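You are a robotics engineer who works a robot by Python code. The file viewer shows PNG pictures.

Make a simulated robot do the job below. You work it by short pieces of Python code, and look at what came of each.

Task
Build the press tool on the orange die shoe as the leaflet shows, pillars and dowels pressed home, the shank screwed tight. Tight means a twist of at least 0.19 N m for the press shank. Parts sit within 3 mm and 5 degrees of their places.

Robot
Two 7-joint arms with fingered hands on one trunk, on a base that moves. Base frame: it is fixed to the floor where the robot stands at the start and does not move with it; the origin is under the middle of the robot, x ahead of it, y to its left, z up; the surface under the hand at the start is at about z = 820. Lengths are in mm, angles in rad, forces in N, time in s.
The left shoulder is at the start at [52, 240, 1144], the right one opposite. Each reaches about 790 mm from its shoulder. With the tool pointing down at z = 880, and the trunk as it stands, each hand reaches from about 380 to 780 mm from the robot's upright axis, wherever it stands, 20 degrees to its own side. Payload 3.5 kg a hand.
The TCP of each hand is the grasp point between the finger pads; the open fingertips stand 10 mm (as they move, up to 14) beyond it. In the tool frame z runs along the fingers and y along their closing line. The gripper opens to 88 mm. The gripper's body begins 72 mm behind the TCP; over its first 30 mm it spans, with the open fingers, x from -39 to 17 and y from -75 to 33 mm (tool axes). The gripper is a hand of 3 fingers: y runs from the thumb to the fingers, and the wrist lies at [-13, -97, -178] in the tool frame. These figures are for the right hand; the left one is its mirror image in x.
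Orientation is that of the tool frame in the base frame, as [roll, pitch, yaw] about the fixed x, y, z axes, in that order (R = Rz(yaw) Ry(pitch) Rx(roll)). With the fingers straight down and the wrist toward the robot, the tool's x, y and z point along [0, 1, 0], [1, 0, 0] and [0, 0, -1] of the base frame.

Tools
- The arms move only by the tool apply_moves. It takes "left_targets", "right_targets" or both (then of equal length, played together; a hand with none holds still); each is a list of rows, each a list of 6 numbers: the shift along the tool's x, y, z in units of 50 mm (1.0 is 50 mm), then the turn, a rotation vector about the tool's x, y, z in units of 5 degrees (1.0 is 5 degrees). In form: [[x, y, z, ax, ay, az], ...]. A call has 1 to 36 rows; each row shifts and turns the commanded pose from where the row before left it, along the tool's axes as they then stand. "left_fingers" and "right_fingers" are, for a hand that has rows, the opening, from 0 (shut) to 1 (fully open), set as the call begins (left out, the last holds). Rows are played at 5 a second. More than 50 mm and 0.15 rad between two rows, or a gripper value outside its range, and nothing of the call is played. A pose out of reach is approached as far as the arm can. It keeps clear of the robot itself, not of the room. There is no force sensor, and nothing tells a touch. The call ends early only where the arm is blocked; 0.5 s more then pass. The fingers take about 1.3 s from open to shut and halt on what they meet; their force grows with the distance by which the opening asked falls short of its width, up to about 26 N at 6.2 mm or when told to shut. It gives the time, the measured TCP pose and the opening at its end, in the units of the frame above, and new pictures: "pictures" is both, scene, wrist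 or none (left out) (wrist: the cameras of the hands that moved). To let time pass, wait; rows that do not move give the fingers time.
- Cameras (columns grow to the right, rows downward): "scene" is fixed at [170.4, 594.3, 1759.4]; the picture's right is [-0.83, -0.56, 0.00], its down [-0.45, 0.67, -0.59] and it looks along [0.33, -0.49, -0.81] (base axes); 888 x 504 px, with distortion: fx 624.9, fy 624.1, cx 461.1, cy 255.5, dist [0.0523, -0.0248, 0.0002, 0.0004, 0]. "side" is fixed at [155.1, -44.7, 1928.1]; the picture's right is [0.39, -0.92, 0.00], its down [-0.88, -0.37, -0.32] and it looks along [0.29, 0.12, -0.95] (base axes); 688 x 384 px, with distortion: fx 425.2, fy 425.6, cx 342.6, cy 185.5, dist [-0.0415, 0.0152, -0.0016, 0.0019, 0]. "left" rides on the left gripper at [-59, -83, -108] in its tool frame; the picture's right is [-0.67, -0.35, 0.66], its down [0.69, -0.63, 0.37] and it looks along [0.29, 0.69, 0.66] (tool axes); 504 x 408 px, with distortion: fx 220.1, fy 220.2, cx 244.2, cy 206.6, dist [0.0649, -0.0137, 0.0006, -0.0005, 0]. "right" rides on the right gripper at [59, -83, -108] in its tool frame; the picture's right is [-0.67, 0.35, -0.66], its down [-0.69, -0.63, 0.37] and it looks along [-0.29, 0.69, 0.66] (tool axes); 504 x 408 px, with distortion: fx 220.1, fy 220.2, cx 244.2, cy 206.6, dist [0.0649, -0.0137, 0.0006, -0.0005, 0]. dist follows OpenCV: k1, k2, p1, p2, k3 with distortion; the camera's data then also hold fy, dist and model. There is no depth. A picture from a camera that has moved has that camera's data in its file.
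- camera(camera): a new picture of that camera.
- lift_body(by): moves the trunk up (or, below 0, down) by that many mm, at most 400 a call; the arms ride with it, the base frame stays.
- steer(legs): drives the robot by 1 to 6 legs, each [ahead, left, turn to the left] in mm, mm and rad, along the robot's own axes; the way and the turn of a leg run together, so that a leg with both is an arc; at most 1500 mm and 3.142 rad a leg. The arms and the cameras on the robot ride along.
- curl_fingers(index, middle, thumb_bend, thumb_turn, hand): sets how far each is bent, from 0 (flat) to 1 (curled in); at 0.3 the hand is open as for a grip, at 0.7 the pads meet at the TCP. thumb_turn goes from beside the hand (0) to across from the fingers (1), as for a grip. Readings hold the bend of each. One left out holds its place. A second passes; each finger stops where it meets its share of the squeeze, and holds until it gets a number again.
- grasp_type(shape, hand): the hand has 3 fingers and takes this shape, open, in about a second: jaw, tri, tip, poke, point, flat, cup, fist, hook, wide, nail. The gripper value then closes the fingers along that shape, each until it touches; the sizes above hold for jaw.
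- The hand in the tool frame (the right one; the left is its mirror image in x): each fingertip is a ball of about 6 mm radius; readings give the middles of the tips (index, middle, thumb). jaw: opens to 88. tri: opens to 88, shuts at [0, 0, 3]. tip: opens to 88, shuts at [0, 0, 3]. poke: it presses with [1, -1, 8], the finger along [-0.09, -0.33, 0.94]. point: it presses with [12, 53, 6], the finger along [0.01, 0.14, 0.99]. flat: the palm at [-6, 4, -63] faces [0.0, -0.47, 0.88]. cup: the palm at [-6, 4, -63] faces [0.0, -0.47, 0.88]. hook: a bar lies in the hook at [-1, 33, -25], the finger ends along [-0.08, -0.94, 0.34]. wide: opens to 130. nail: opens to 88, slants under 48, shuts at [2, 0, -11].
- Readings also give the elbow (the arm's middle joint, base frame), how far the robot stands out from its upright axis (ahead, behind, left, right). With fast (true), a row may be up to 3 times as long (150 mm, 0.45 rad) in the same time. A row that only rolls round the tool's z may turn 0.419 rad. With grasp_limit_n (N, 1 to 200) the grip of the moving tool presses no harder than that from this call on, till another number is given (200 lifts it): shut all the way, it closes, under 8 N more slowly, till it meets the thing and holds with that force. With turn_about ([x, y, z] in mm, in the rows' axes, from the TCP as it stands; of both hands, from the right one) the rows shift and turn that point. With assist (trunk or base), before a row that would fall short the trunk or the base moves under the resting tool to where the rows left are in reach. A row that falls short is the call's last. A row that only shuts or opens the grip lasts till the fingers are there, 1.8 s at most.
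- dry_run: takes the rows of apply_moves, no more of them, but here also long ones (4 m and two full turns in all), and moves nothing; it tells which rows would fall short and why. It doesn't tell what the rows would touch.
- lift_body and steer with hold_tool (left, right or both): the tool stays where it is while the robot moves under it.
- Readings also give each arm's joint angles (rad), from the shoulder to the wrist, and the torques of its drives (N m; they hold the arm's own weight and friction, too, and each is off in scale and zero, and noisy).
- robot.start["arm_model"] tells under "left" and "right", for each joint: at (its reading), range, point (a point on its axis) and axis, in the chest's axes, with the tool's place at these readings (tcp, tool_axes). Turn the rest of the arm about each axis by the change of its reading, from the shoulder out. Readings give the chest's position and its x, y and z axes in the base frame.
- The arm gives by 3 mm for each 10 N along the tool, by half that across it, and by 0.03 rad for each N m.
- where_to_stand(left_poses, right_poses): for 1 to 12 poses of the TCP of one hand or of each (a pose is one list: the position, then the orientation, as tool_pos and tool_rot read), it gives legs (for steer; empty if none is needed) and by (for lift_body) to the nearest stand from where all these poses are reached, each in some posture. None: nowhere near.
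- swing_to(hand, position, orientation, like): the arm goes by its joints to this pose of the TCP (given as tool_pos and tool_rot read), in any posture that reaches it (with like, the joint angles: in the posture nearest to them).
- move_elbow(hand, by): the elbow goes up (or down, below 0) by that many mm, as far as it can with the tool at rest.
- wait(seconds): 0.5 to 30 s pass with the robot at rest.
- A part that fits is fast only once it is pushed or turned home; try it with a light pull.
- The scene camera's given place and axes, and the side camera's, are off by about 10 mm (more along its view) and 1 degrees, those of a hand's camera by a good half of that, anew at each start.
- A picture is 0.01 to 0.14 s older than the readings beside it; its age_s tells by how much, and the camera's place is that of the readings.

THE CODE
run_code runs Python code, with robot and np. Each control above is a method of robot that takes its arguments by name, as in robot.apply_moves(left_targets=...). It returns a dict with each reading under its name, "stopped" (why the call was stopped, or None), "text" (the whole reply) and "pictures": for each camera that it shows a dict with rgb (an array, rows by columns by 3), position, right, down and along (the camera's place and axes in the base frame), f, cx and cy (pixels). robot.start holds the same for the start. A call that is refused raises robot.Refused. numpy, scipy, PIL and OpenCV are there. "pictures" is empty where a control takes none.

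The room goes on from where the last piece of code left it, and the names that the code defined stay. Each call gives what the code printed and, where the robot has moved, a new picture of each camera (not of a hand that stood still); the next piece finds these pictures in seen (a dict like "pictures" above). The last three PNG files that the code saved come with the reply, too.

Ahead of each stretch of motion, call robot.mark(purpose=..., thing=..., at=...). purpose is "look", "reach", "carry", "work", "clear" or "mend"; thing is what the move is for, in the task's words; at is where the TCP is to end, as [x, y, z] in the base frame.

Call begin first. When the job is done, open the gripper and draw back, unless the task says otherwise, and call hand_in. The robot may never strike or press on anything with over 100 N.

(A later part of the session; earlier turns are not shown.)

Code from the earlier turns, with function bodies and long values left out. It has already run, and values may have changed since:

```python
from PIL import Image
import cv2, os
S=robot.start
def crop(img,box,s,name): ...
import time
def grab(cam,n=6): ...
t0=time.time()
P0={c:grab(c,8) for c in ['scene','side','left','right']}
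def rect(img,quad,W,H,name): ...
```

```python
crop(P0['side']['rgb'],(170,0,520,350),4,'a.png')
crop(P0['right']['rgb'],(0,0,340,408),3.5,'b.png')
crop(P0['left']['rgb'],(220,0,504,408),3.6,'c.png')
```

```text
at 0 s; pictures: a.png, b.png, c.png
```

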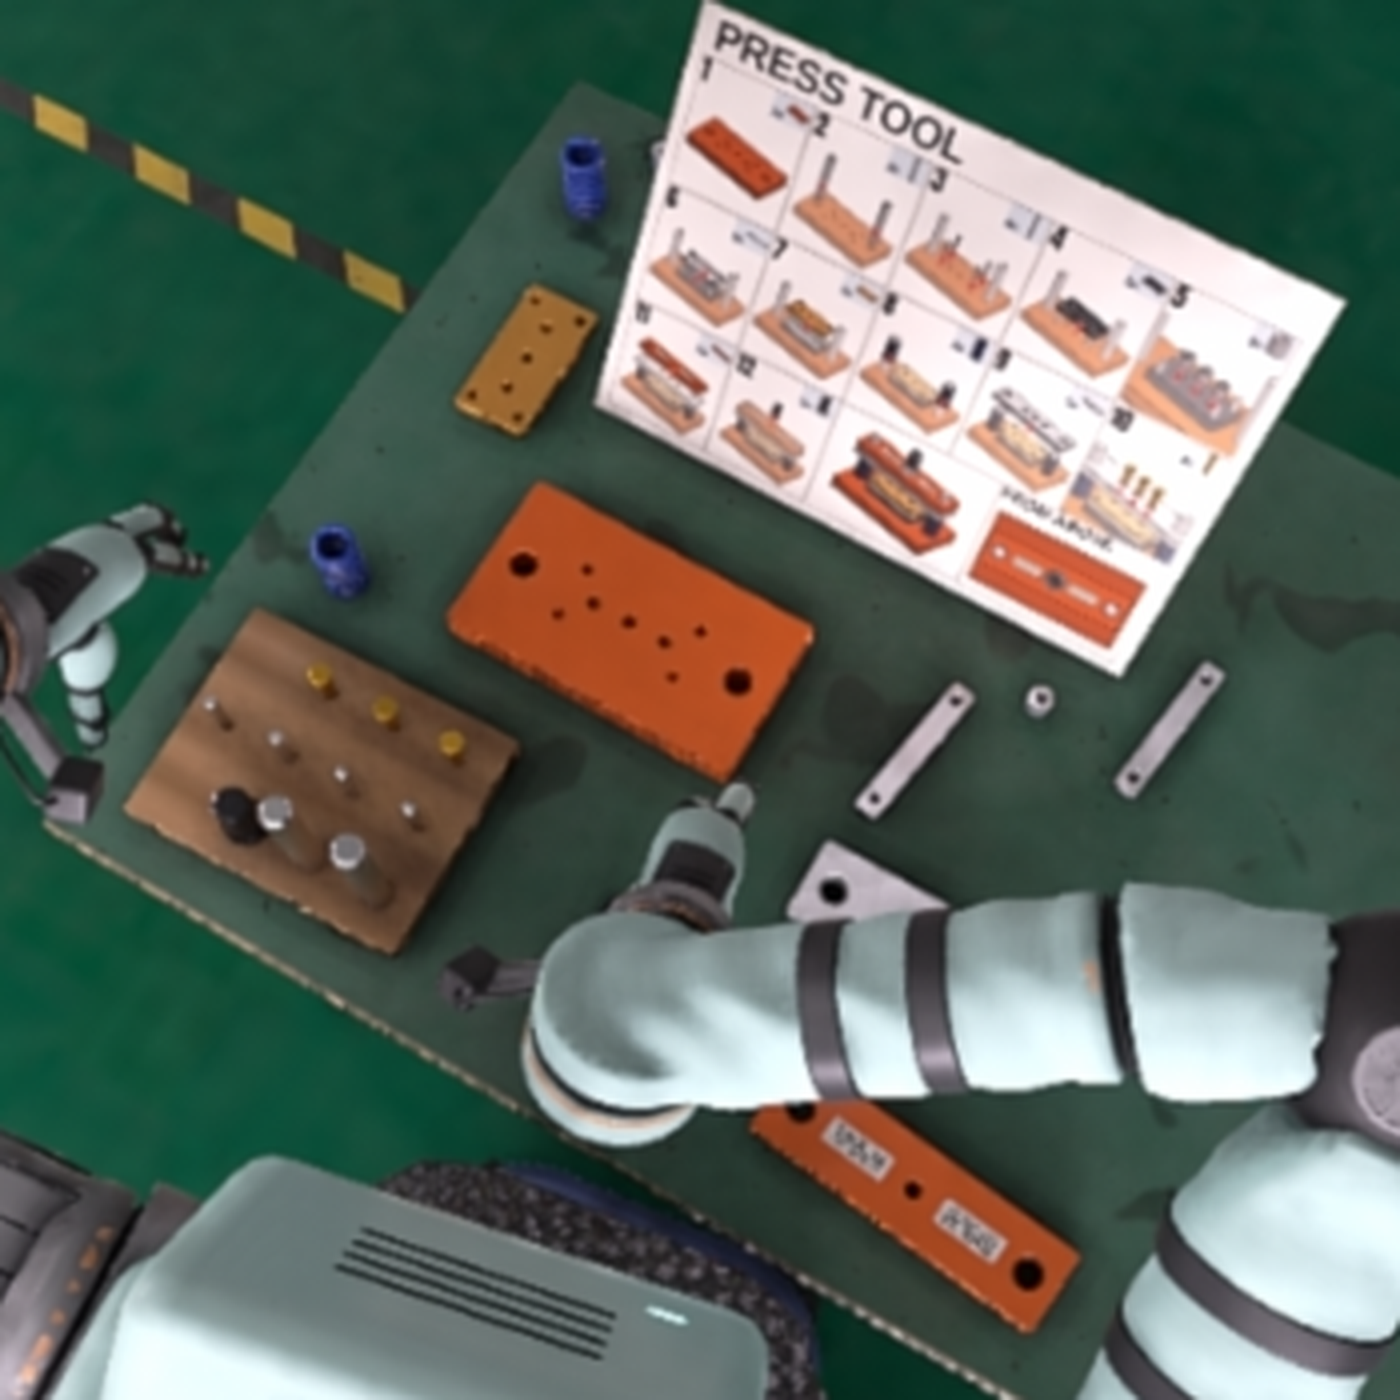

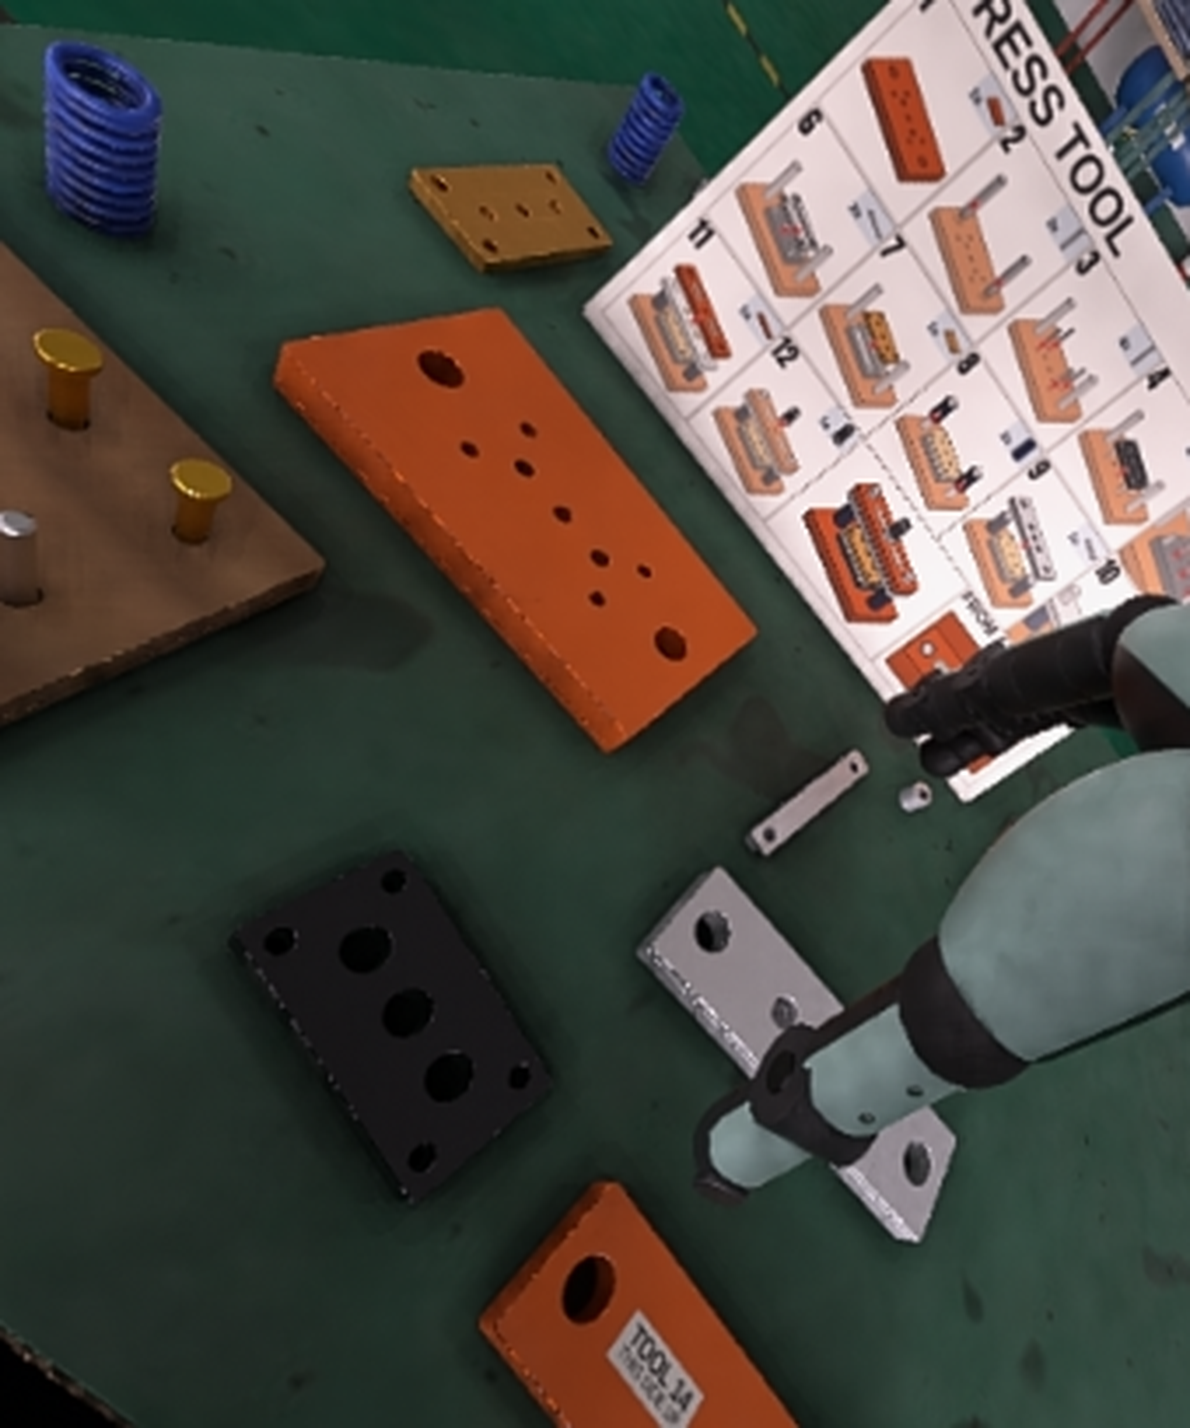

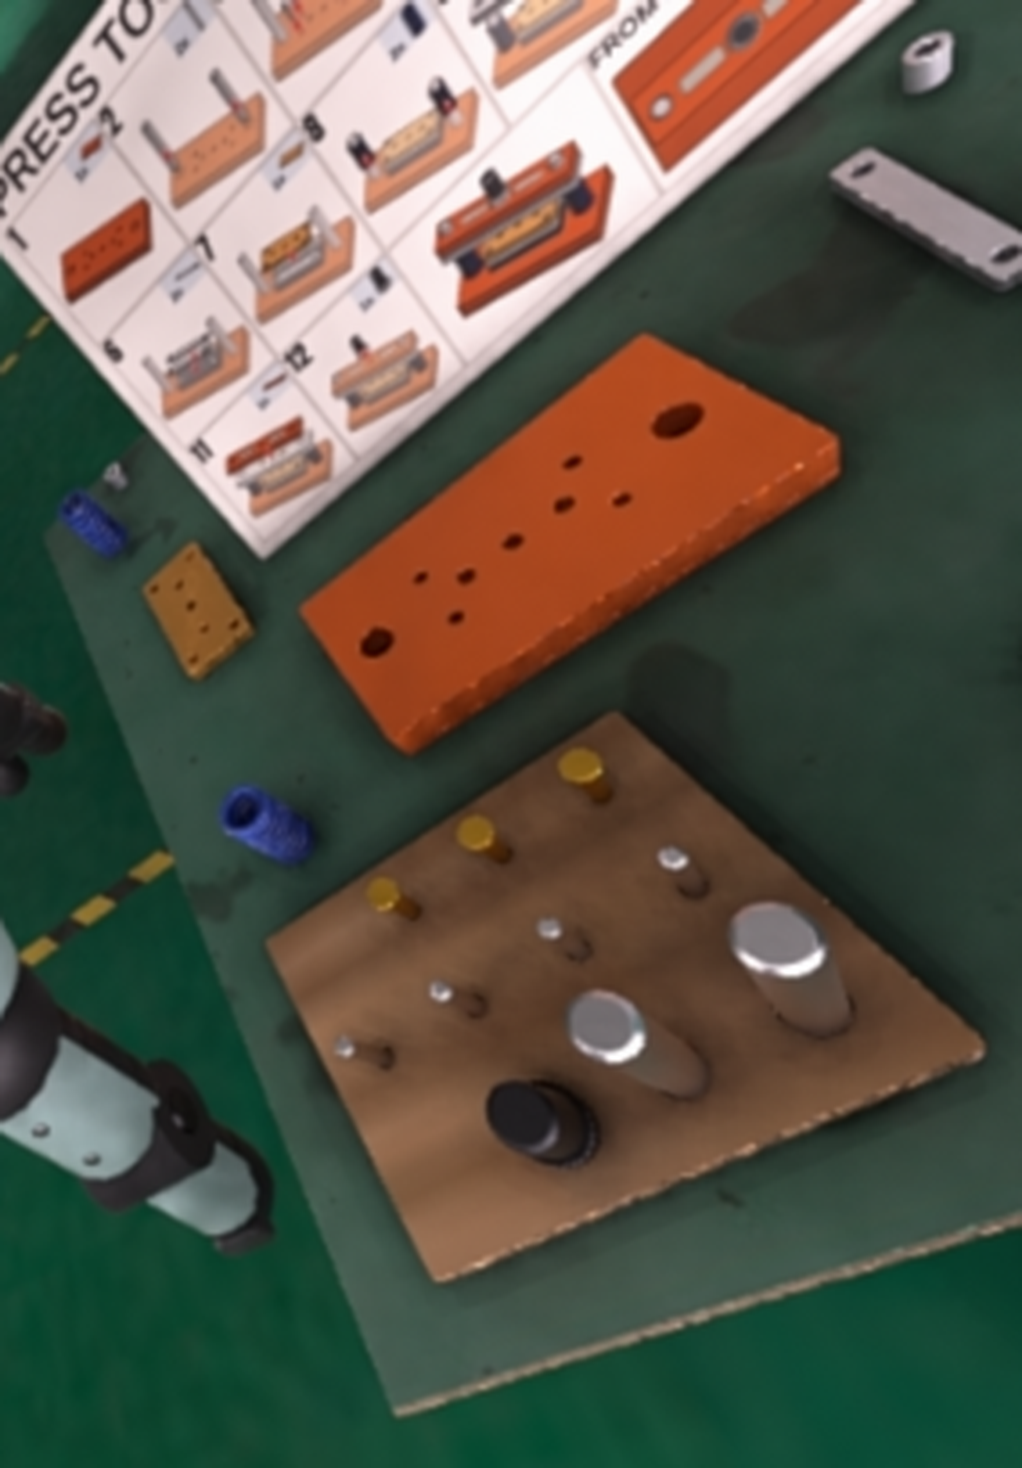

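```python
lib = r'''
import numpy as np, cv2
from PIL import Image, ImageDraw
from scipy.spatial.transform import Rotation as Rot
from scipy.optimize import least_squares
from scipy import ndimage as ndi
def rpy2R(r): return Rot.from_euler('xyz',r).as_matrix()
def R2rpy(R): return Rot.from_matrix(R).as_euler('xyz')
def rv(v): return Rot.from_rotvec(v).as_matrix()
def camR(P):
    R=np.array([P['right'],P['down'],P['along']],float).T
    U,_,Vt=np.linalg.svd(R); return U@Vt
def campose(P,corr=None):
    # corr: 6 numbers in the camera's own frame (mm, rad)
    c=CORR[P['name']] if corr is None else corr
    R=camR(P); return np.array(P['position'],float)+R@c[:3], R@rv(c[3:6])
def projc(P,Xc):
    x=Xc[...,0]/Xc[...,2]; y=Xc[...,1]/Xc[...,2]; k1,k2,p1,p2,k3=P['dist']
    r2=x*x+y*y; d=1+k1*r2+k2*r2*r2+k3*r2**3
    xd=x*d+2*p1*x*y+p2*(r2+2*x*x); yd=y*d+p1*(r2+2*y*y)+2*p2*x*y
    return np.stack([P['f']*xd+P['cx'],P['fy']*yd+P['cy']],-1)
def proj(P,X,corr=None):
    t,R=campose(P,corr); return projc(P,(np.asarray(X,float)-t)@R)
def rayc(P,uv):
    uv=np.asarray(uv,float); xd=(uv[...,0]-P['cx'])/P['f']; yd=(uv[...,1]-P['cy'])/P['fy']
    k1,k2,p1,p2,k3=P['dist']; x=xd.copy(); y=yd.copy()
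    for i in range(30):
        r2=x*x+y*y; d=1+k1*r2+k2*r2*r2+k3*r2**3
        x=(xd-2*p1*x*y-p2*(r2+2*x*x))/d; y=(yd-p1*(r2+2*y*y)-2*p2*x*y)/d
    return np.stack([x,y,np.ones_like(x)],-1)
def ray(P,uv,corr=None):
    t,R=campose(P,corr); d=rayc(P,uv)@R.T; return t,d/np.linalg.norm(d,axis=-1,keepdims=True)
def onz(P,uv,z,corr=None):
    t,d=ray(P,uv,corr); return t+d*((z-t[2])/d[...,2])[...,None]
def tri(obs):
    A=np.zeros((3,3));b=np.zeros(3)
    for P,uv in obs:
        t,d=ray(P,uv); M=np.eye(3)-np.outer(d,d); A+=M; b+=M@t
    X=np.linalg.solve(A,b)
    r=least_squares(lambda X:np.concatenate([proj(P,X)-uv for P,uv in obs]),X)
    return r.x, r.fun.round(2)
def zoom(P,box,s,name=None,pts=None,lines=None,gamma=1.0,grid=0):
    img=P['rgb']
    if gamma!=1: img=(255*(P.get('f32',img)/255.)**gamma).clip(0,255).astype(np.uint8)
    box=[int(round(b)) for b in box]
    im=Image.fromarray(img).crop(box); im=im.resize((int(im.width*s),int(im.height*s)),Image.BICUBIC)
    d=ImageDraw.Draw(im); T=lambda p:((p[0]+.5-box[0])*s,(p[1]+.5-box[1])*s)
    if grid:
        for x in range(-(-box[0]//grid)*grid,box[2],grid):
            X=T((x,0))[0]; d.line([X,0,X,8],fill=(255,255,0)); d.text((X+2,8),str(x),fill=(255,255,0))
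        for y in range(-(-box[1]//grid)*grid,box[3],grid):
            Y=T((0,y))[1]; d.line([0,Y,8,Y],fill=(255,255,0)); d.text((9,Y-5),str(y),fill=(255,255,0))
    for L in (lines or []):
        col=(0,255,255)
        if isinstance(L,tuple): L,col=L
        d.line([T(p) for p in L],fill=col,width=1)
    for p in (pts if pts is not None else []):
        x,y=T(p); d.line([x-4,y,x+4,y],fill=(0,255,0)); d.line([x,y-4,x,y+4],fill=(0,255,0))
    if name: im.save(name)
    return im
def tile(ims,name,cols=None):
    cols=cols or len(ims); w=max(i.width for i in ims); h=max(i.height for i in ims); rows=-(-len(ims)//cols)
    o=Image.new('RGB',(w*cols+4*(cols-1),h*rows+4*(rows-1)),(255,255,255))
    for k,i in enumerate(ims): o.paste(i,((k%cols)*(w+4),(k//cols)*(h+4)))
    o.save(name)
def blob(P,uv,r,ch=0,sign=-1):
    # centroid of a dark (sign -1) spot near uv
    img=P['f32'][...,ch] if ch is not None else P['f32'].mean(-1)
    uv=np.array(uv,float)
    for it in range(4):
        g=np.arange(-r-1.5,r+1.51,.25); X,Y=np.meshgrid(g,g); rr=np.hypot(X,Y)
        v=ndi.map_coordinates(img,[Y+uv[1],X+uv[0]],order=1)
        bg=np.median(v[(rr>r)&(rr<r+1.5)]); w=sign*(v-bg); m=w[rr<r].max()
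        w=np.clip((w/m-.25)/.35,0,1)*(rr<r)
        uv=uv+np.array([(w*X).sum(),(w*Y).sum()])/w.sum()
    return uv
def circ(c,r,n=48,R=None):
    a=np.linspace(0,2*np.pi,n+1); v=np.stack([r*np.cos(a),r*np.sin(a),0*a],-1)
    if R is not None: v=v@R.T
    return np.asarray(c,float)+v
'''
open('lib.py','w').write(lib); exec(lib)
CORR={k:np.zeros(6) for k in P0}
for k in P0: P0[k]['name']=k
def fc(p,o,s): return np.array(p,float)/s+np.array(o)-.5
raw={
'scene':[((150,200),3.5,{'PL':(824,447),'PR':(1062,229),'DFL':(856,371),'DNL':(911,415),'DFR':(983,257),'DNR':(1038,298),'SL':(908,371),'SM':(948,334),'SR':(987,298),
   'yFL':(393,384),'yFR':(454,334),'yNL':(517,488),'yNR':(577,436),'y1':(447,378),'y2':(485,410),'y3':(523,441)}),
   ((420,110),4.5,{'r1F':(237,451),'r1N':(374,579),'r2F':(273,168),'r2N':(403,274),'hL':(523,648),'hR':(761,410),'tM':(1002,636),'tR':(1130,526)})],
'side':[((170,0),4,{'PL':(523,565),'PR':(737,682),'DFL':(587,570),'DNL':(558,614),'DFR':(700,632),'DNR':(672,677),'SL':(593,603),'SM':(629,622),'SR':(664,641),
   'yFL':(535,300),'yFR':(580,322),'yNL':(472,395),'yNR':(518,418),'y1':(546,329),'y2':(526,357),'y3':(507,387),
   'r1F':(955,701),'r1N':(874,798),'r2F':(1206,680),'r2N':(1133,777),'hL':(833,890),'tM':(913,1190),'tR':(1028,1274)})],
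'right':[((0,0),3.5,{'PL':(441,368),'PR':(670,643),'DFL':(528,430),'DNL':(469,449),'DFR':(644,571),'DNR':(598,598),'SL':(524,467),'SM':(562,514),'SR':(599,558),
   'yFL':(551,177),'yFR':(593,232),'yNL':(439,184),'yNR':(490,246),'y2':(522,210),'r1F':(854,766),'r1N':(769,834),'hL':(713,932),'hR':(917,1162)})],
'left':[((220,0),3.6,{'PL':(377,642),'PR':(678,420),'DFL':(421,578),'DNL':(456,618),'DFR':(572,462),'DNR':(622,500),'SL':(466,576),'SM':(513,542),'SR':(564,505),
   'yFL':(154,589),'yNL':(193,660),'yNR':(234,625),'y2':(191,606),'r1F':(864,169)})]}
OBS=[]
for k,L in raw.items():
    ims=[]
    for o,s,D in L:
        for n,p in D.items():
            uv=fc(p,o,s); big=n in('PL','PR','hL','hR','tR')
            r=(9 if k!='side' else 5.5) if big else (3.8 if n[0] in 'DSt' else 2.6)
            if k=='side' and not big: r=2.8 if n[0] in 'DSt' else 2.2
            u2=blob(P0[k],uv,r)
            if np.linalg.norm(u2-uv)>0.7 or n[0]=='h': print(k,n,(u2-uv).round(2)); u2=uv
            OBS.append((P0[k],n,u2,0.25 if n[0] in 'PDS' else 0.45))
names=sorted({o[1] for o in OBS})
for n in names:
    ob=[(P,uv) for P,m,uv,_ in OBS if m==n]
    X,res=tri(ob); print(n,X.round(1),res)
```

```text
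scene yFL [0.65 0.48]
scene hL [0.24 0.39]
scene hR [ 0.75 -1.01]
scene tR [ 1.1  -0.73]
side hL [0.13 0.46]
right hL [-0.39  0.48]
right hR [0.12 0.89]
left yFL [-4.19 -3.66]
DFL [580.1 192.  840. ] [-0.65  0.38  6.67  2.03 -3.68 -2.49  0.25 -1.72]
DFR [565.8 103.8 842.2] [ 0.07  0.76  5.74  1.98 -3.6  -3.11  0.05 -1.71]
DNL [543.6 197.  838.5] [-0.84  0.33  7.08  1.7  -3.81 -2.32  0.52 -1.83]
DNR [528.3 108.6 841.8] [-0.14  0.7   5.93  1.86 -4.   -2.78  0.1  -2.12]
PL [568.2 234.1 837.7] [-1.03  0.09  7.22  1.72 -3.84 -2.01  0.48 -1.76]
PR [540.4  67.6 842.9] [ 0.21  0.85  5.2   2.04 -3.63 -3.12 -0.02 -1.86]
SL [559.  177.7 839.6] [-0.52  0.33  6.88  1.94 -3.86 -2.51  0.16 -1.72]
SM [554.4 150.3 840.8] [-0.48  0.55  6.42  2.06 -3.82 -2.78  0.29 -1.9 ]
SR [549.9 123.  841.5] [-0.18  0.61  6.08  1.92 -3.87 -2.88  0.15 -1.9 ]
hL [428.4 -38.2 849.4] [ 2.11 -0.75  3.12  1.45 -2.26 -3.19]
hR [ 416.7 -224.6  823.1] [ 0.15 -0.31 -0.31 -0.09]
r1F [587.5 -69.4 829.4] [ 0.9   1.46  3.23  2.27 -2.52 -3.18 -0.66 -1.68]
r1N [500.2 -41.9 837.3] [ 1.74 -0.11  3.24  1.69 -1.88 -3.55]
r2F [ 663.7 -211.3  845. ] [ 0.06  0.05  0.03 -0.1 ]
r2N [ 578.9 -186.9  845.3] [ 0.09  0.06  0.04 -0.14]
tM [ 272.5 -143.5  852.5] [ 0.62  0.38  0.39 -0.94]
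tR [ 253.2 -225.8  851.4] [ 0.71  0.44  0.44 -1.04]
y1 [731.1 311.2 858.8] [-0.27 -0.21 -0.14  0.57]
y2 [725.3 304.1 823.8] [-0.89  0.05  6.94  2.12 -3.49 -2.41  0.41 -1.09]
y3 [677.3 316.8 858.7] [-0.16 -0.12 -0.09  0.34]
yFL [772.6 318.8 824.6] [-0.55  0.55  7.02  1.95 -2.9  -2.55 -0.   -0.82]
yFR [767.4 280.4 825.5] [-0.56 -0.06  6.61  2.27 -2.91 -2.73]
yNL [683.9 327.8 822.5] [-1.18  0.13  8.    2.07 -3.84 -2.26  0.64 -1.56]
yNR [678.6 289.9 823.3] [-0.87 -0.02  7.08  2.02 -3.65 -2.14  0.13 -1.22]
at 0 s; pictures: none, as the robot has not moved
```

```python
OBS=[o for o in OBS if not (o[0]['name']=='left' and o[1]=='yFL' and False)]
def add(k,o,s,D,sig=0.5):
    for n,p in D.items(): OBS.append((P0[k],n,fc(p,o,s),sig))
add('scene',(150,200),3.5,{'pu1':(1094,543),'pu2':(1021,623),'pu3':(945,707),'d1':(1186,605),'d2':(1114,686),'d3':(1039,776),'d4':(959,869),'p2':(1219,694),'sh':(1137,849),'spA':(743,655),'spB':(219,241),'bB':(226,186),
  'cFL':(703,409),'cFR':(1009,140),'cNR':(1183,263),'cNL':(876,556)})
add('scene',(420,110),4.5,{'bA':(262,343)})
add('side',(170,0),4,{'pu1':(452,743),'pu2':(385,709),'pu3':(319,676),'d1':(408,809),'d2':(342,773),'d3':(276,738),'d4':(210,704),'p1':(347,851),'p2':(275,811),'spA':(332,544),'spB':(583,154),'bA':(1041,697),
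  'cFL':(540,481),'cFR':(815,627)})
add('left',(220,0),3.6,{'pu1':(580,766),'pu2':(476,832),'pu3':(384,893),'d1':(672,857),'d2':(549,928),'d3':(440,991),'d4':(344,1047),'p1':(777,936),'p2':(606,1025),'sh':(519,1113),'spA':(245,809),'spB':(76,505),'bA':(928,48),
  'cFL':(299,608),'cFR':(645,332),'cNR':(840,437)})
add('right',(0,0),3.5,{'pu1':(200,478),'pu2':(68,351),'d1':(15,523),'spA':(102,78),'spB':(662,94),'bA':(922,793),'cFL':(500,308),'cFR':(759,632),'cNL':(283,342)})
PLANES={'shoe':['PL','PR','DFL','DFR','DNL','DNR','SL','SM','SR','cFL','cFR','cNR','cNL'],'yel':['yFL','yFR','yNL','yNR','y1','y2','y3'],'rail':['r1F','r1N','r2F','r2N'],'hold':['hL','hR'],'top':['tM','tR'],
 'pu':['pu1','pu2','pu3'],'d':['d1','d2','d3','d4'],'p':['p1','p2'],'sp':['spA','spB'],'b':['bA','bB']}
def BA(OBS,X0=None,extra=None,verbose=True):
    names=sorted({o[1] for o in OBS}); cams=['scene','side','left','right']
    X0=dict(X0 or {})
    for n in names:
        if n not in X0:
            ob=[(P,uv) for P,m,uv,_ in OBS if m==n]
            X0[n]=tri(ob)[0] if len(ob)>1 else onz(ob[0][0],ob[0][1],840)
    idx={n:i for i,n in enumerate(names)}
    views=[];
    for o in OBS:
        if not any(o[0] is v for v in views): views.append(o[0])
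    G=[(v,np.array([idx[o[1]] for o in OBS if o[0] is v]),np.array([o[2] for o in OBS if o[0] is v]),np.array([o[3] for o in OBS if o[0] is v])) for v in views]
    x0=np.concatenate([np.concatenate([CORR[c]*[1,1,1,100,100,100] for c in cams])]+[X0[n] for n in names])
    def unpack(x): return {c:x[6*i:6*i+6]/[1,1,1,100,100,100] for i,c in enumerate(cams)},x[24:].reshape(-1,3)
    def f(x):
        C,X=unpack(x); r=[]
        for v,ii,uv,sg in G: r.append(((proj(v,X[ii],C[v['name']])-uv)/sg[:,None]).ravel())
        for c in cams:
            s=np.array([7,7,12,.012,.012,.012])*(1 if c in('scene','side') else .55); r.append(C[c]/s)
        for L in PLANES.values():
            z=np.array([X[idx[n],2] for n in L if n in idx]); 
            if len(z): r.append((z-z.mean())/0.1)
        if extra: r.append(extra(C,{n:X[idx[n]] for n in names}))
        return np.concatenate(r)
    R=least_squares(f,x0,loss='soft_l1',f_scale=2.0)
    C,X=unpack(R.x); CORR.update(C); XX={n:X[idx[n]] for n in names}
    cov=np.linalg.pinv(R.jac.T@R.jac); sd=np.sqrt(np.diag(cov))
    if verbose:
        for i,c in enumerate(cams): print(c,C[c][:3].round(1),np.degrees(C[c][3:]).round(2),'sd',sd[6*i:6*i+3].round(1))
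        for P,n,uv,sg in OBS:
            e=proj(P,XX[n])-uv
            if np.linalg.norm(e)>2.5*sg: print('  out',P['name'],P.get('id',''),n,e.round(2))
        print('cost',R.cost,len(R.fun))
    return XX,{n:sd[24+3*idx[n]:27+3*idx[n]] for n in names}
XX,SD=BA(OBS)
for n in XX: print(n,XX[n].round(1),SD[n].round(1))
```

```text
scene [-2.2  0.9 -7.3] [0.12 0.09 0.22] sd [4.4 4.4 8.1]
side [6.5 5.2 2.2] [0.03 0.71 0.21] sd [5.5 4.9 8.4]
left [ 1.6 -3.8 -2.2] [ 0.04 -0.1  -0.28] sd [2.9 3.1 4.1]
right [-4.4 -2.9 -4.9] [-0.04  0.38 -0.31] sd [3.2 3.  4.5]
cost 23.698241528962402 335
DFL [582.6 190.  838.5] [6.  3.5 6.9]
DFR [570.   99.6 838.5] [5.9 3.6 6.9]
DNL [544.7 195.4 838.5] [5.6 3.4 6.9]
DNR [531.7 104.9 838.5] [5.5 3.5 6.9]
PL [568.9 232.9 838.5] [5.8 3.5 6.9]
PR [545.   62.4 838.5] [5.7 3.7 6.9]
SL [561.1 175.6 838.5] [5.8 3.4 6.9]
SM [557.3 147.5 838.5] [5.7 3.5 6.9]
SR [553.3 119.5 838.5] [5.7 3.5 6.9]
bA [ 618.  -133.4  829.6] [6.7 5.4 7.3]
bB [933.2 278.  829.6] [10.3  4.6  7.3]
cFL [632.7 248.8 838.5] [6.5 3.7 6.9]
cFR [602.7  28.5 838.5] [6.3 4.1 6.9]
cNL [514.  265.7 838.5] [5.4 3.6 6.9]
cNR [482.8  45.1 838.5] [5.1 3.8 6.9]
d1 [371.6 221.7 875.4] [4.2 3.2 6.5]
d2 [376.6 271.9 875.4] [4.2 3.4 6.5]
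d3 [381.2 322.7 875.4] [4.3 3.6 6.5]
d4 [386.1 373.1 875.4] [4.3 4.  6.5]
hL [436.4 -49.5 830.1] [4.9 4.5 7.3]
hR [ 413.9 -219.9  830.1] [5.  6.4 7.3]
p1 [319.2 226.  944.4] [3.9 3.1 5.9]
p2 [323.7 276.5 944.4] [3.9 3.3 5.9]
pu1 [423.7 216.7 868.4] [4.6 3.3 6.5]
pu2 [428.7 266.8 868.4] [4.6 3.4 6.5]
pu3 [433.5 317.2 868.4] [4.7 3.7 6.5]
r1F [596.3 -80.6 820.7] [6.4 4.9 7.2]
r1N [509.3 -53.  820.7] [5.5 4.5 7.2]
r2F [ 678.  -237.1  820.7] [7.4 6.5 7.2]
r2N [ 590.7 -211.5  820.7] [6.5 6.1 7.2]
sh [329.3 327.1 879.9] [4.  3.6 6.7]
spA [519.3 348.9 874.1] [5.4 3.9 6.6]
spB [874.  319.  874.1] [9.3 4.5 6.6]
tM [ 275.  -164.2  829.3] [4.2 5.5 7.3]
tR [ 254.7 -248.   829.3] [4.3 6.4 7.3]
y1 [756.4 299.7 823.1] [7.9 4.2 7.1]
y2 [728.4 302.7 823.1] [7.6 4.1 7.1]
y3 [700.3 305.8 823.1] [7.3 4.1 7.1]
yFL [776.7 317.4 823.1] [8.2 4.3 7.1]
yFR [772.  278.7 823.1] [8.1 4.1 7.1]
yNL [685.5 327.  823.1] [7.1 4.2 7.1]
yNR [680.8 288.7 823.1] [7.1 4.  7.1]
at 0 s; pictures: none, as the robot has not moved
```

```python
def ortho(P,z,xr,yr,s,name=None,grid=100,gamma=1.0,pts=None,lines=None):
    # up = +x, left = +y
    xs=np.arange(xr[1],xr[0],-1/s); ys=np.arange(yr[1],yr[0],-1/s)
    Y,X=np.meshgrid(ys,xs); W=np.stack([X,Y,np.full_like(X,z)],-1)
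    t,R=campose(P); Xc=(W-t)@R; uv=projc(P,Xc).astype(np.float32)
    bad=(Xc[...,2]<1)|(np.hypot(Xc[...,0],Xc[...,1])>1.7*Xc[...,2]); uv[bad]=-10
    img=P['rgb'] if gamma==1 else (255*(P.get('f32',P['rgb'])/255.)**gamma).clip(0,255).astype(np.uint8)
    im=Image.fromarray(cv2.remap(img,uv[...,0],uv[...,1],cv2.INTER_CUBIC)); d=ImageDraw.Draw(im)
    T=lambda p:((yr[1]-p[1])*s,(xr[1]-p[0])*s)
    if grid:
        for x in range(int(-(-xr[0]//grid)*grid),int(xr[1]),grid):
            v=(xr[1]-x)*s; d.line([0,v,10,v],fill=(255,255,0)); d.text((12,v-5),str(x),fill=(255,255,0))
        for y in range(int(-(-yr[0]//grid)*grid),int(yr[1]),grid):
            u=(yr[1]-y)*s; d.line([u,0,u,10],fill=(255,255,0)); d.text((u-8,12),str(y),fill=(255,255,0))
    for L in (lines or []): d.line([T(p) for p in L],fill=(0,255,255),width=1)
    for p in (pts if pts is not None else []):
        x,y=T(p); d.line([x-4,y,x+4,y],fill=(0,255,0)); d.line([x,y-4,x,y+4],fill=(0,255,0))
    if name: im.save(name)
    return im
tile([ortho(P0[k],816,(0,1100),(-900,550),0.6) for k in ['scene','side','right','left']],'a.png',2)
print(tri([(P0['scene'],np.array([220,150.])),(P0['side'],fc((706,0),(170,0),4))]))
print(tri([(P0['scene'],np.array([414,26.])),(P0['side'],fc((1347,301),(170,0),4))]))
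print(onz(P0['scene'],np.array([[474,167.],[318,298],[250,241],[160,283]]),816))
print(onz(P0['left'],fc((397,1412),(220,0),3.6),816))
```

```text
(array([ 866.73493323,  221.18233584, 1080.70880597]), array([ 0.02,  0.02,  0.01, -0.04]))
(array([ 808.00053681, -201.52627688, 1083.39723203]), array([-0.26, -0.22, -0.09,  0.41]))
[[ 659.89973919 -184.12133994  816.        ]
 [ 715.65717358  242.55199011  816.        ]
 [ 908.62438151  216.49366962  816.        ]
 [ 973.51023614  374.6977892   816.        ]]
[279.17240795 461.16273839 816.        ]
at 0 s; pictures: a.png
```

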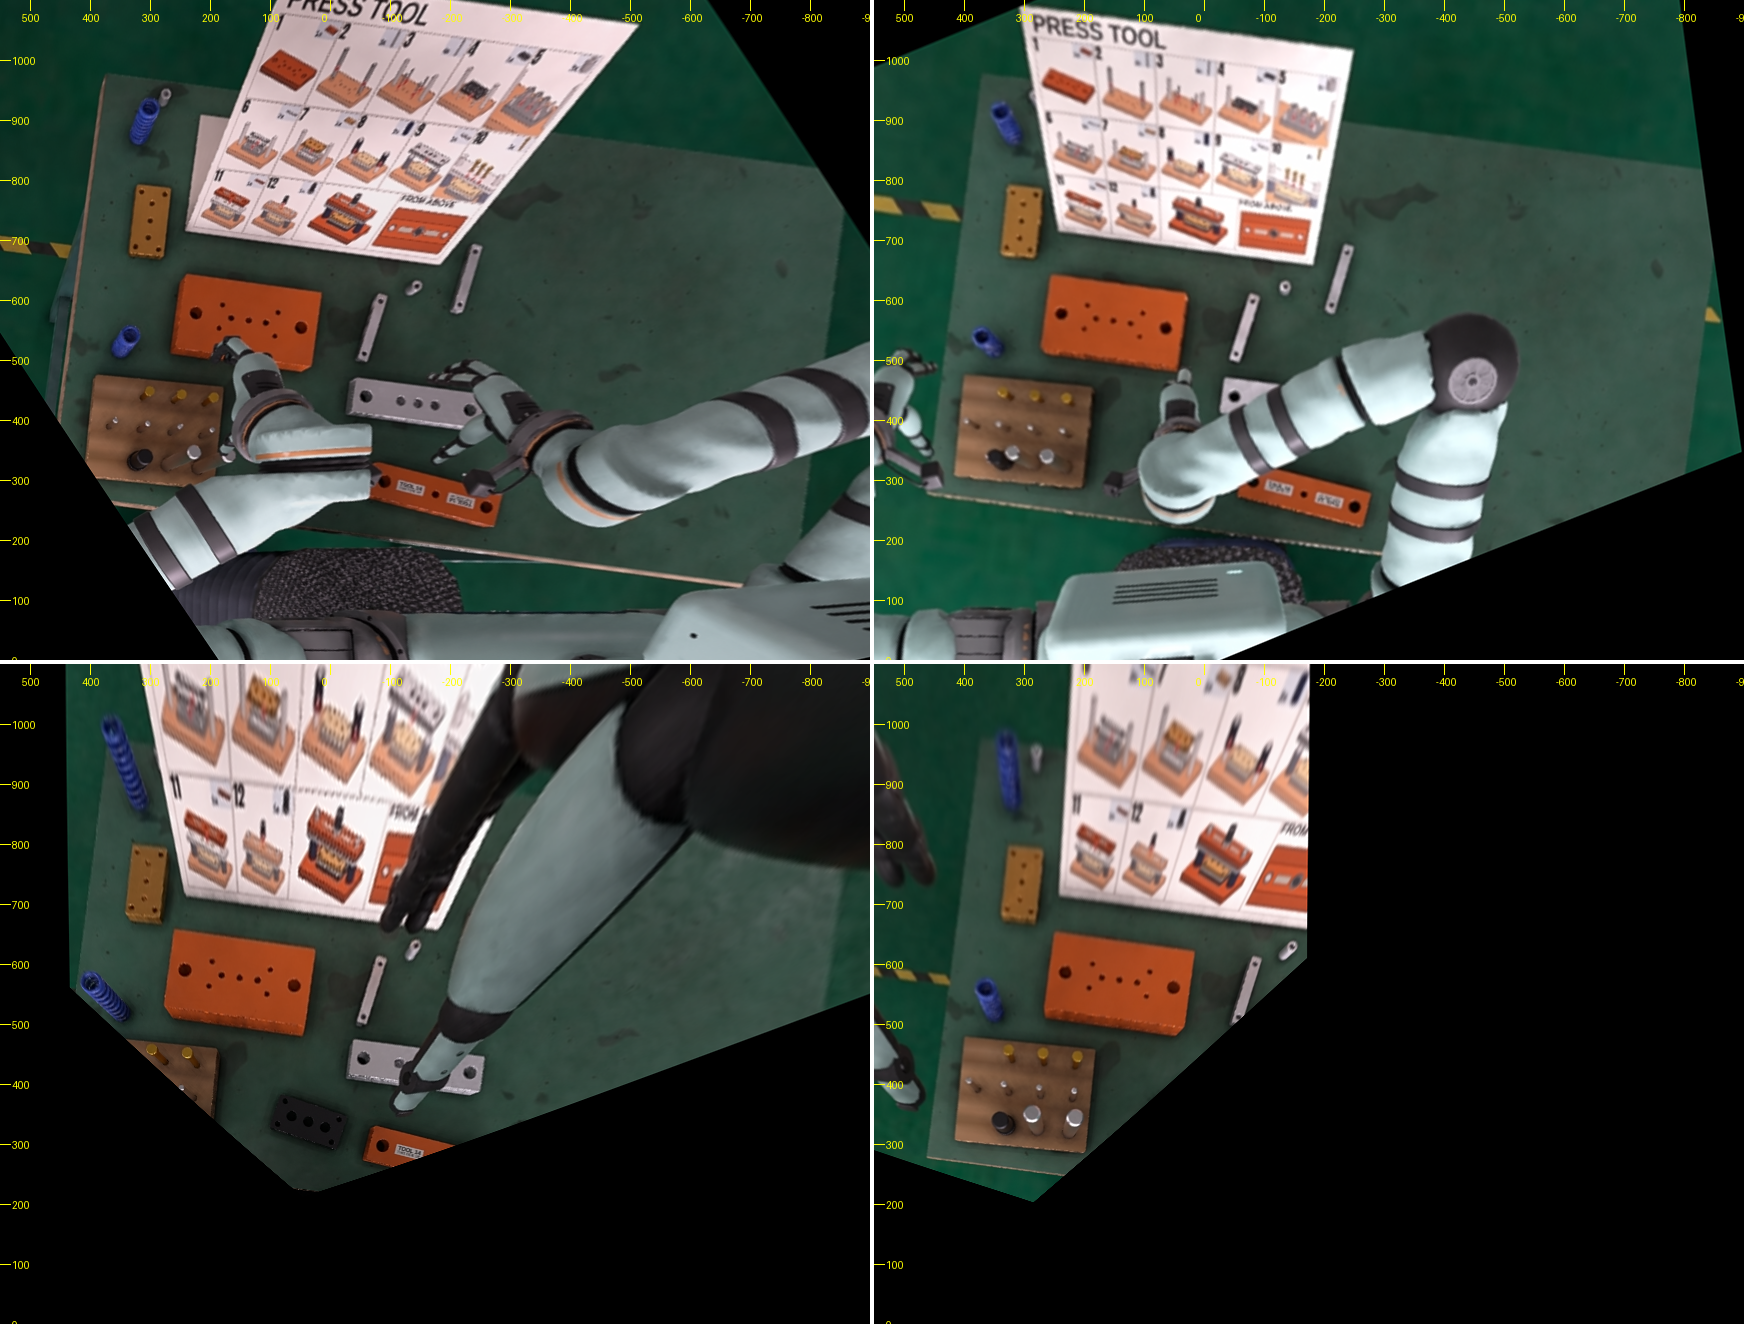

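```python
lib2 = r'''
from scipy.spatial.transform import Slerp
R0=np.array([[0,1,0],[1,0,0],[0,0,-1.]]).T
def Rz(d): return rv([0,0,np.radians(d)])
def Rd(yaw=0,pitch=0,roll=0):
    # fingers down, turned by yaw about the upright; pitch>0 tips the fingers away from the robot
    return Rz(yaw)@rv([0,-np.radians(pitch),0])@rv([np.radians(roll),0,0])@R0
def meas(h,r=None):
    r=r or LAST; return np.array(r[h+'_tool_pos'],float),rpy2R(r[h+'_tool_rot'])
def dense(p0,R0_,wps,blend=30):
    Ps=[np.array(p0,float)]+[np.array(w[0],float) for w in wps]; Rs=[R0_]
    for w in wps: Rs.append(Rs[-1] if w[1] is None else w[1])
    seg=[max(np.linalg.norm(Ps[i+1]-Ps[i]),Rot.from_matrix(Rs[i].T@Rs[i+1]).magnitude()*45/0.135,1e-3) for i in range(len(wps))]
    s=np.concatenate([[0],np.cumsum(seg)]); n=int(s[-1]*4)+20; u=np.linspace(0,s[-1],n)
    lin=lambda x:np.stack([np.interp(x,s,[p[k] for p in Ps]) for k in range(3)],-1)
    P=lin(u)
    for i in range(1,len(wps)):
        b=wps[i-1][2] if len(wps[i-1])>2 else blend
        b=min(b,seg[i-1]*(.5 if i>1 else .95),seg[i]*(.5 if i<len(wps)-1 else .95))
        if b<=0: continue
        m=np.abs(u-s[i])<b; t=((u[m]-s[i]+b)/(2*b))[:,None]
        P[m]=(1-t)**2*lin(s[i]-b)+2*t*(1-t)*Ps[i]+t*t*lin(s[i]+b)
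    return u,P,Slerp(s,Rot.from_matrix(np.array(Rs)))
def sample(p0,R0_,wps,v=42,acc=14,vend=None,n=None,blend=30):
    u,P,sl=dense(p0,R0_,wps,blend); L=u[-1]
    vv=np.minimum(v,np.minimum(np.sqrt(2*acc*u+(acc*.3)**2),np.sqrt(2*(vend or acc)*(L-u)+((vend or acc)*.3)**2)))
    T=np.concatenate([[0],np.cumsum(np.diff(u)/(.5*(vv[1:]+vv[:-1])))])
    N=max(n or 0,int(np.ceil(T[-1]-1e-6)),1); tt=np.linspace(0,T[-1],N+1)[1:]; uu=np.clip(np.interp(tt,T,u),0,L*(1-1e-12))
    return [(np.array([np.interp(x,u,P[:,k]) for k in range(3)]),sl(x).as_matrix()) for x in uu]
def torows(p,R,poses):
    rows=[]
    for q,Q in poses:
        rows.append(list(R.T@(q-p)/50)+list(Rot.from_matrix(R.T@Q).as_rotvec()/np.radians(5))); p,R=q,Q
    return [[float(x) for x in r] for r in rows]
def report(hs=('left','right')):
    for h in hs:
        p,R=meas(h); c,C=CMD[h]
        print(h,'t',LAST['t'],'pos',p.round(1),'meas-cmd',(p-c).round(1),'rot err deg',np.degrees(Rot.from_matrix(R@C.T).as_rotvec()).round(2),'w',LAST[h+'_gripper_width'],'tips',LAST[h+'_fingertips'])
        print('   q',LAST[h+'_joint angles'],'tau',LAST[h+'_joint torques'],'elb',LAST[h+'_elbow'],'chest',LAST['chest position'])
    if LAST['stopped']: print('STOPPED',LAST['stopped'])
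def play(left=None,right=None,lf=None,rf=None,quiet=False,**kw):
    global LAST
    a={}; n=max(len(left or []),len(right or []))
    for h,ps,f in(('left',left,lf),('right',right,rf)):
        if ps:
            ps=list(ps)+[ps[-1]]*(n-len(ps)); a[h+'_targets']=torows(*CMD[h],ps)
            if f is not None: a[h+'_fingers']=float(f)
    LAST=robot.apply_moves(**a,**kw); LOG.append(LAST)
    for h,ps in(('left',left),('right',right)):
        if ps: CMD[h]=(ps[-1][0].copy(),ps[-1][1].copy())
    if not quiet: report([h for h,ps in(('left',left),('right',right)) if ps])
    if LAST['stopped']: print('STOPPED',LAST['stopped'],LAST['text'])
    return LAST
def go(h,wps,f=None,v=42,acc=14,vend=None,n=None,blend=30,**kw):
    ps=sample(*CMD[h],wps,v,acc,vend,n,blend)
    while len(ps)>36:
        r=play(**{h:ps[:36],h[0]+'f':f},**kw); ps=ps[36:]; f=None
        if r['stopped']: return r
    return play(**{h:ps,h[0]+'f':f},**kw)
def grip(h,f,n=1,**kw): return play(**{h:[CMD[h]]*n,h[0]+'f':f},**kw)
def dry(h,wps):
    p,R=CMD[h]; ps=[]
    for w in wps: R=R if w[1] is None else w[1]; ps.append((np.array(w[0],float),R))
    r=robot.dry_run(**{h+'_targets':torows(*CMD[h],ps)}); return r['text']
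def snap(cam,n=4):
    P=grab(cam,n); P['name']=cam; P['id']=len(VIEWS); VIEWS.append(P); P['read']=LAST
    if cam in CMD: P['cmd']=CMD[cam]
    return P
def mark(p,t,at): robot.mark(purpose=p,thing=t,at=[float(round(x,1)) for x in at])
'''
open('lib2.py','w').write(lib2); exec(lib2)
LAST=S; LOG=[S]; VIEWS=[]
for k in P0: P0[k]['id']=len(VIEWS); P0[k]['read']=S; VIEWS.append(P0[k])
CMD={h:(meas(h)[0],R0.copy()) for h in('left','right')}
for yaw in (0,-20,-40):
    print(yaw,dry('left',[((319,226,985),Rd(yaw)),((319,226,925),None),((319,226,1000),None),((545,62,1000),None),((545,62,925),None)]))
print(dry('left',[((930,278,900),Rd(0)),((930,278,830),Rd(0))]))
print(robot.where_to_stand(left_poses=[[928,278,828]+list(R2rpy(Rd(0)))]))
print(dry('right',[((335,35,830),Rd(0))]))
print(dry('right',[((275,-164,830),Rd(-13))]))
```

```text
0 left hand would fall short: row 1, 2, 3, 4, 5 (row 1: joint 4 at its end (1 is at the shoulder); short by 126.0 mm and 0.0 rad; another posture of the arm reaches the last pose; with assist the robot looks for a place from which the rows are in reach)
left fingertips at the last pose, as now bent (base frame): [[593.0, 56.0, 925.0], [594.0, 70.0, 924.0], [494.0, 61.0, 926.0]]
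-20 left hand would fall short: row 1, 2, 3, 4, 5 (row 1: joint 4 at its end (1 is at the shoulder); short by 115.0 mm and 0.227 rad; another posture of the arm reaches the last pose; with assist the robot looks for a place from which the rows are in reach)
left fingertips at the last pose, as now bent (base frame): [[588.0, 39.0, 925.0], [594.0, 52.0, 924.0], [497.0, 78.0, 926.0]]
-40 left hand would fall short: row 1, 2, 3, 4, 5 (row 1: joint 4 at its end (1 is at the shoulder); short by 100.0 mm and 0.401 rad; another posture of the arm reaches the last pose; with assist the robot looks for a place from which the rows are in reach)
left fingertips at the last pose, as now bent (base frame): [[578.0, 26.0, 925.0], [588.0, 36.0, 924.0], [505.0, 93.0, 926.0]]
left hand would fall short: row 1, 2 (row 1: the arm is stretched; short by 185.0 mm and 0.0 rad; no clear posture reaches the last pose from here; it does with the base 200.0 mm ahead and 0.0 to the left and the trunk moved by -150.0; with assist the robot looks for a place from which the rows are in reach)
left fingertips at the last pose, as now bent (base frame): [[978.0, 272.0, 831.0], [979.0, 286.0, 830.0], [879.0, 277.0, 832.0]]
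{'stopped': None, 'text': 'legs: [[75.0, 225.0, 0.0], [0.0, 0.0, -1.047]]\nby: -100.0', 'legs': [[75.0, 225.0, 0.0], [0.0, 0.0, -1.047]], 'by': -100.0, 'pictures': {}}
every row is in reach
right fingertips at the last pose, as now bent (base frame): [[382.0, 38.0, 830.0], [383.0, 24.0, 829.0], [283.0, 33.0, 831.0]]
right hand would fall short: row 1 (row 1: joint 4 at its end (1 is at the shoulder); short by 205.0 mm and 0.14 rad; the last pose is in reach with the trunk moved by 50.0 mm; with assist the robot looks for a place from which the rows are in reach)
right fingertips at the last pose, as now bent (base frame): [[322.0, -172.0, 830.0], [320.0, -186.0, 829.0], [225.0, -155.0, 831.0]]
at 0 s; pictures: scene, side
```

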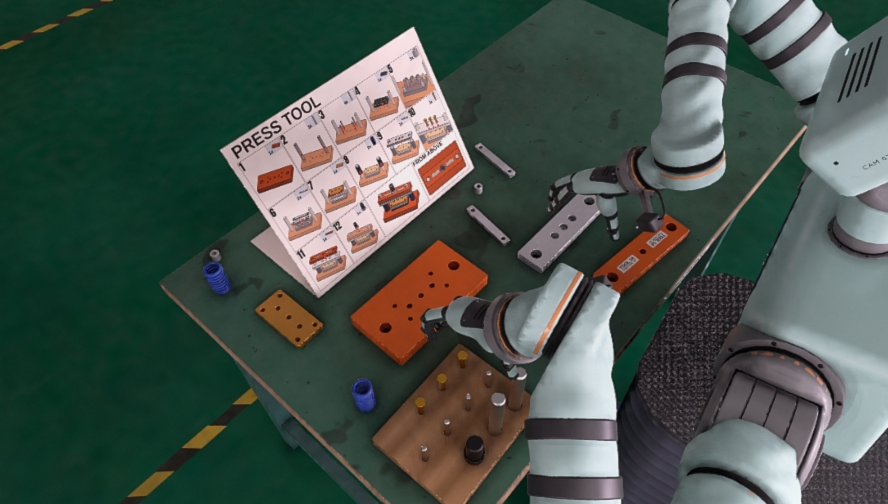

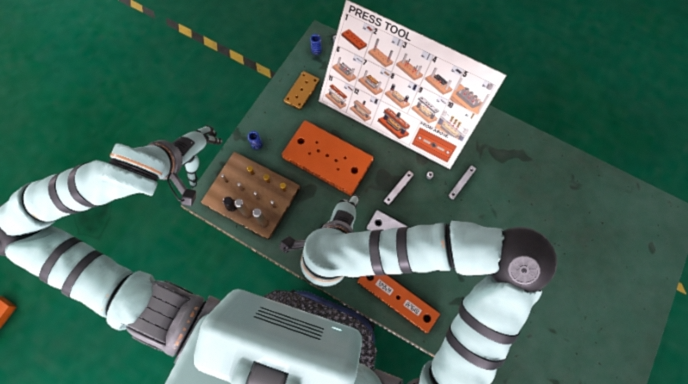

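```python
AM=S['arm_model']
def fk(h,q,chest=None):
    m=AM[h]; R=np.eye(3); t=np.zeros(3); pts=[]; axs=[]
    for i in range(7):
        a=np.array(m['axis'][i]); a/=np.linalg.norm(a); p=np.array(m['point'][i]); pts.append(R@p+t); axs.append(R@a)
        Ri=rv(a*(q[i]-m['at'][i])); t=t+R@(p-Ri@p); R=R@Ri
    cp,cR=chest or chestof(LAST)
    return cp+cR@(R@np.array(m['tcp'])+t), cR@R@np.array(m['tool_axes']).T, cp+np.array(pts)@cR.T, np.array(axs)@cR.T
def chestof(r): return np.array(r['chest position']),np.array(r['chest axes']).T
for h in AM:
    p,R,pts,_=fk(h,S[h+'_joint angles']); print(h,p.round(1),pts.round(0).tolist())
def ik(h,p,R,q0,chest=None,w=0.02):
    rg=np.array(AM[h]['range']); q0=np.array(q0)
    def f(q):
        a,A,_,_=fk(h,q,chest); return np.concatenate([(a-p)/10,Rot.from_matrix(R.T@A).as_rotvec()*30,w*(q-q0)])
    r=least_squares(f,np.clip(q0,rg[:,0]+.06,rg[:,1]-.06),bounds=(rg[:,0]+.05,rg[:,1]-.05)); return r.x,np.linalg.norm(r.fun[:6])*10
def first(t): return t.split('\n')[0][:230]
for yaw in (-50,-60,-70,-90):
    print(yaw,first(dry('left',[((324,276,1000),Rd(yaw)),((324,276,925),None),((319,226,925),None),((319,226,1000),None),((545,62,1000),Rd(-30)),((545,62,925),None)])))
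for yaw in (0,-8,-30):
    for p in [(372,222,870),(386,373,870),(329,327,865),(424,217,865),(519,349,865),(725,303,826)]:
        print(yaw,p,first(dry('left',[((420,330,1000),Rd(yaw)),((p[0],p[1],p[2]+50),None),(p,None)])))
```

```text
left [ 340.1  312.7 1136.3] [[52.0, 173.0, 1144.0], [52.0, 240.0, 1144.0], [54.0, 330.0, 1157.0], [81.0, 535.0, 1204.0], [144.0, 480.0, 1250.0], [243.0, 325.0, 1314.0], [276.0, 325.0, 1270.0]]
right [ 339.7   20.9 1065.1] [[52.0, -173.0, 1144.0], [72.0, -231.0, 1172.0], [147.0, -246.0, 1220.0], [329.0, -252.0, 1331.0], [316.0, -159.0, 1311.0], [243.0, 8.0, 1243.0], [276.0, 8.0, 1199.0]]
-50 left hand would fall short: row 5, 6 (row 5: joint 1, 2 at its end (1 is at the shoulder); short by 94.0 mm and 0.105 rad; another posture of the arm reaches the last pose; with assist the robot looks for a place from which the ro
-60 every row is in reach
-70 every row is in reach
-90 every row is in reach
0 (372, 222, 870) every row is in reach
0 (386, 373, 870) every row is in reach
0 (329, 327, 865) left hand would fall short: row 2 (row 2: joint 1, 4 at its end (1 is at the shoulder); short by 12.0 mm and 0.0 rad; another posture of the arm reaches the last pose; with assist the robot looks for a place from which the rows ar
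0 (424, 217, 865) every row is in reach
0 (519, 349, 865) every row is in reach
0 (725, 303, 826) every row is in reach
-8 (372, 222, 870) every row is in reach
-8 (386, 373, 870) every row is in reach
-8 (329, 327, 865) every row is in reach
-8 (424, 217, 865) every row is in reach
-8 (519, 349, 865) every row is in reach
-8 (725, 303, 826) every row is in reach
-30 (372, 222, 870) every row is in reach
-30 (386, 373, 870) every row is in reach
-30 (329, 327, 865) every row is in reach
-30 (424, 217, 865) every row is in reach
-30 (519, 349, 865) every row is in reach
-30 (725, 303, 826) left hand would fall short: row 2, 3 (row 2: the arm is stretched; short by 7.0 mm and 0.0 rad; the last pose is in reach with the trunk moved by -100.0 mm; with assist the robot looks for a place from which the rows are in reach)
at 0 s; pictures: scene, side
```

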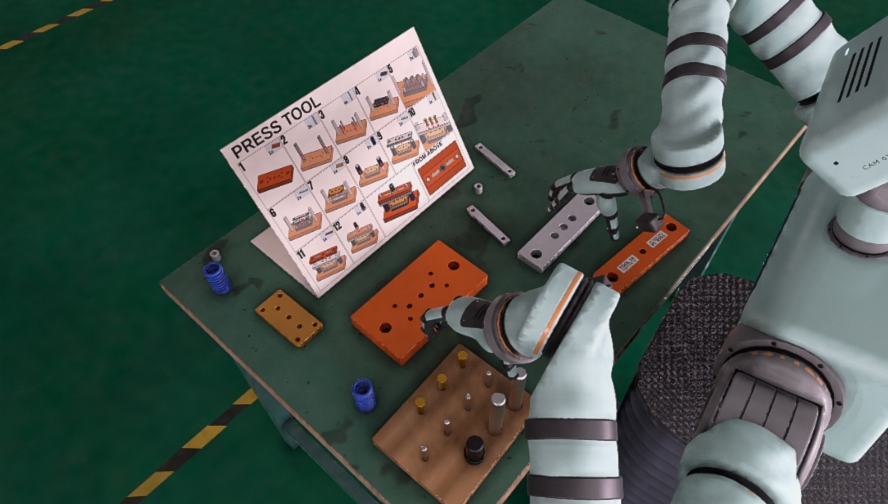

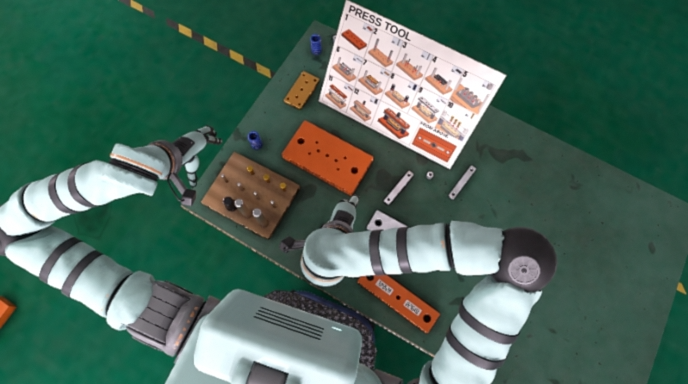

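```python
def tips(P,h=None):
    h=h or P['name']; p,R=meas(h,P['read']); return p+np.array(P['read'][h+'_fingertips'])@R.T
def ball(P,c,r):
    t,_=campose(P); d=c-t; d/=np.linalg.norm(d); a=np.cross(d,[0,0.3,1]); a/=np.linalg.norm(a); b=np.cross(d,a)
    return proj(P,circ(c,r,R=np.array([a,b,d]).T))
ims=[]
for k in('left','right'):
    P=P0[k]; T=tips(P); L=[ball(P,c,6) for c in T]
    for c in (T[:2].mean(0),T[2]):
        u=proj(P,c); ims.append(zoom(P,(u[0]-30,u[1]-30,u[0]+30,u[1]+30),7,lines=L,gamma=.55))
for k in('scene','side'):
  for h in('left','right'):
    P=P0[k]; T=tips(P,h); L=[ball(P,c,6) for c in T]; u=proj(P,T.mean(0))
    ims.append(zoom(P,(u[0]-52,u[1]-52,u[0]+52,u[1]+52),4,lines=L,gamma=.6))
tile(ims,'a.png',4)
for k in('left','right'):
    p,R=meas(k,S); print(k,(R.T@(P0[k]['position']-p)).round(2),(R.T@camR(P0[k])).round(4))
```

```text
left [ -57.99  -83.95 -107.99] [[-0.6687  0.6854  0.288 ]
 [-0.3479 -0.6309  0.6935]
 [ 0.6571  0.3636  0.6604]]
right [  57.52  -83.41 -108.71] [[-0.6695 -0.6868 -0.2831]
 [ 0.3518 -0.6288  0.6935]
 [-0.6542  0.3647  0.6625]]
at 0 s; pictures: a.png
```

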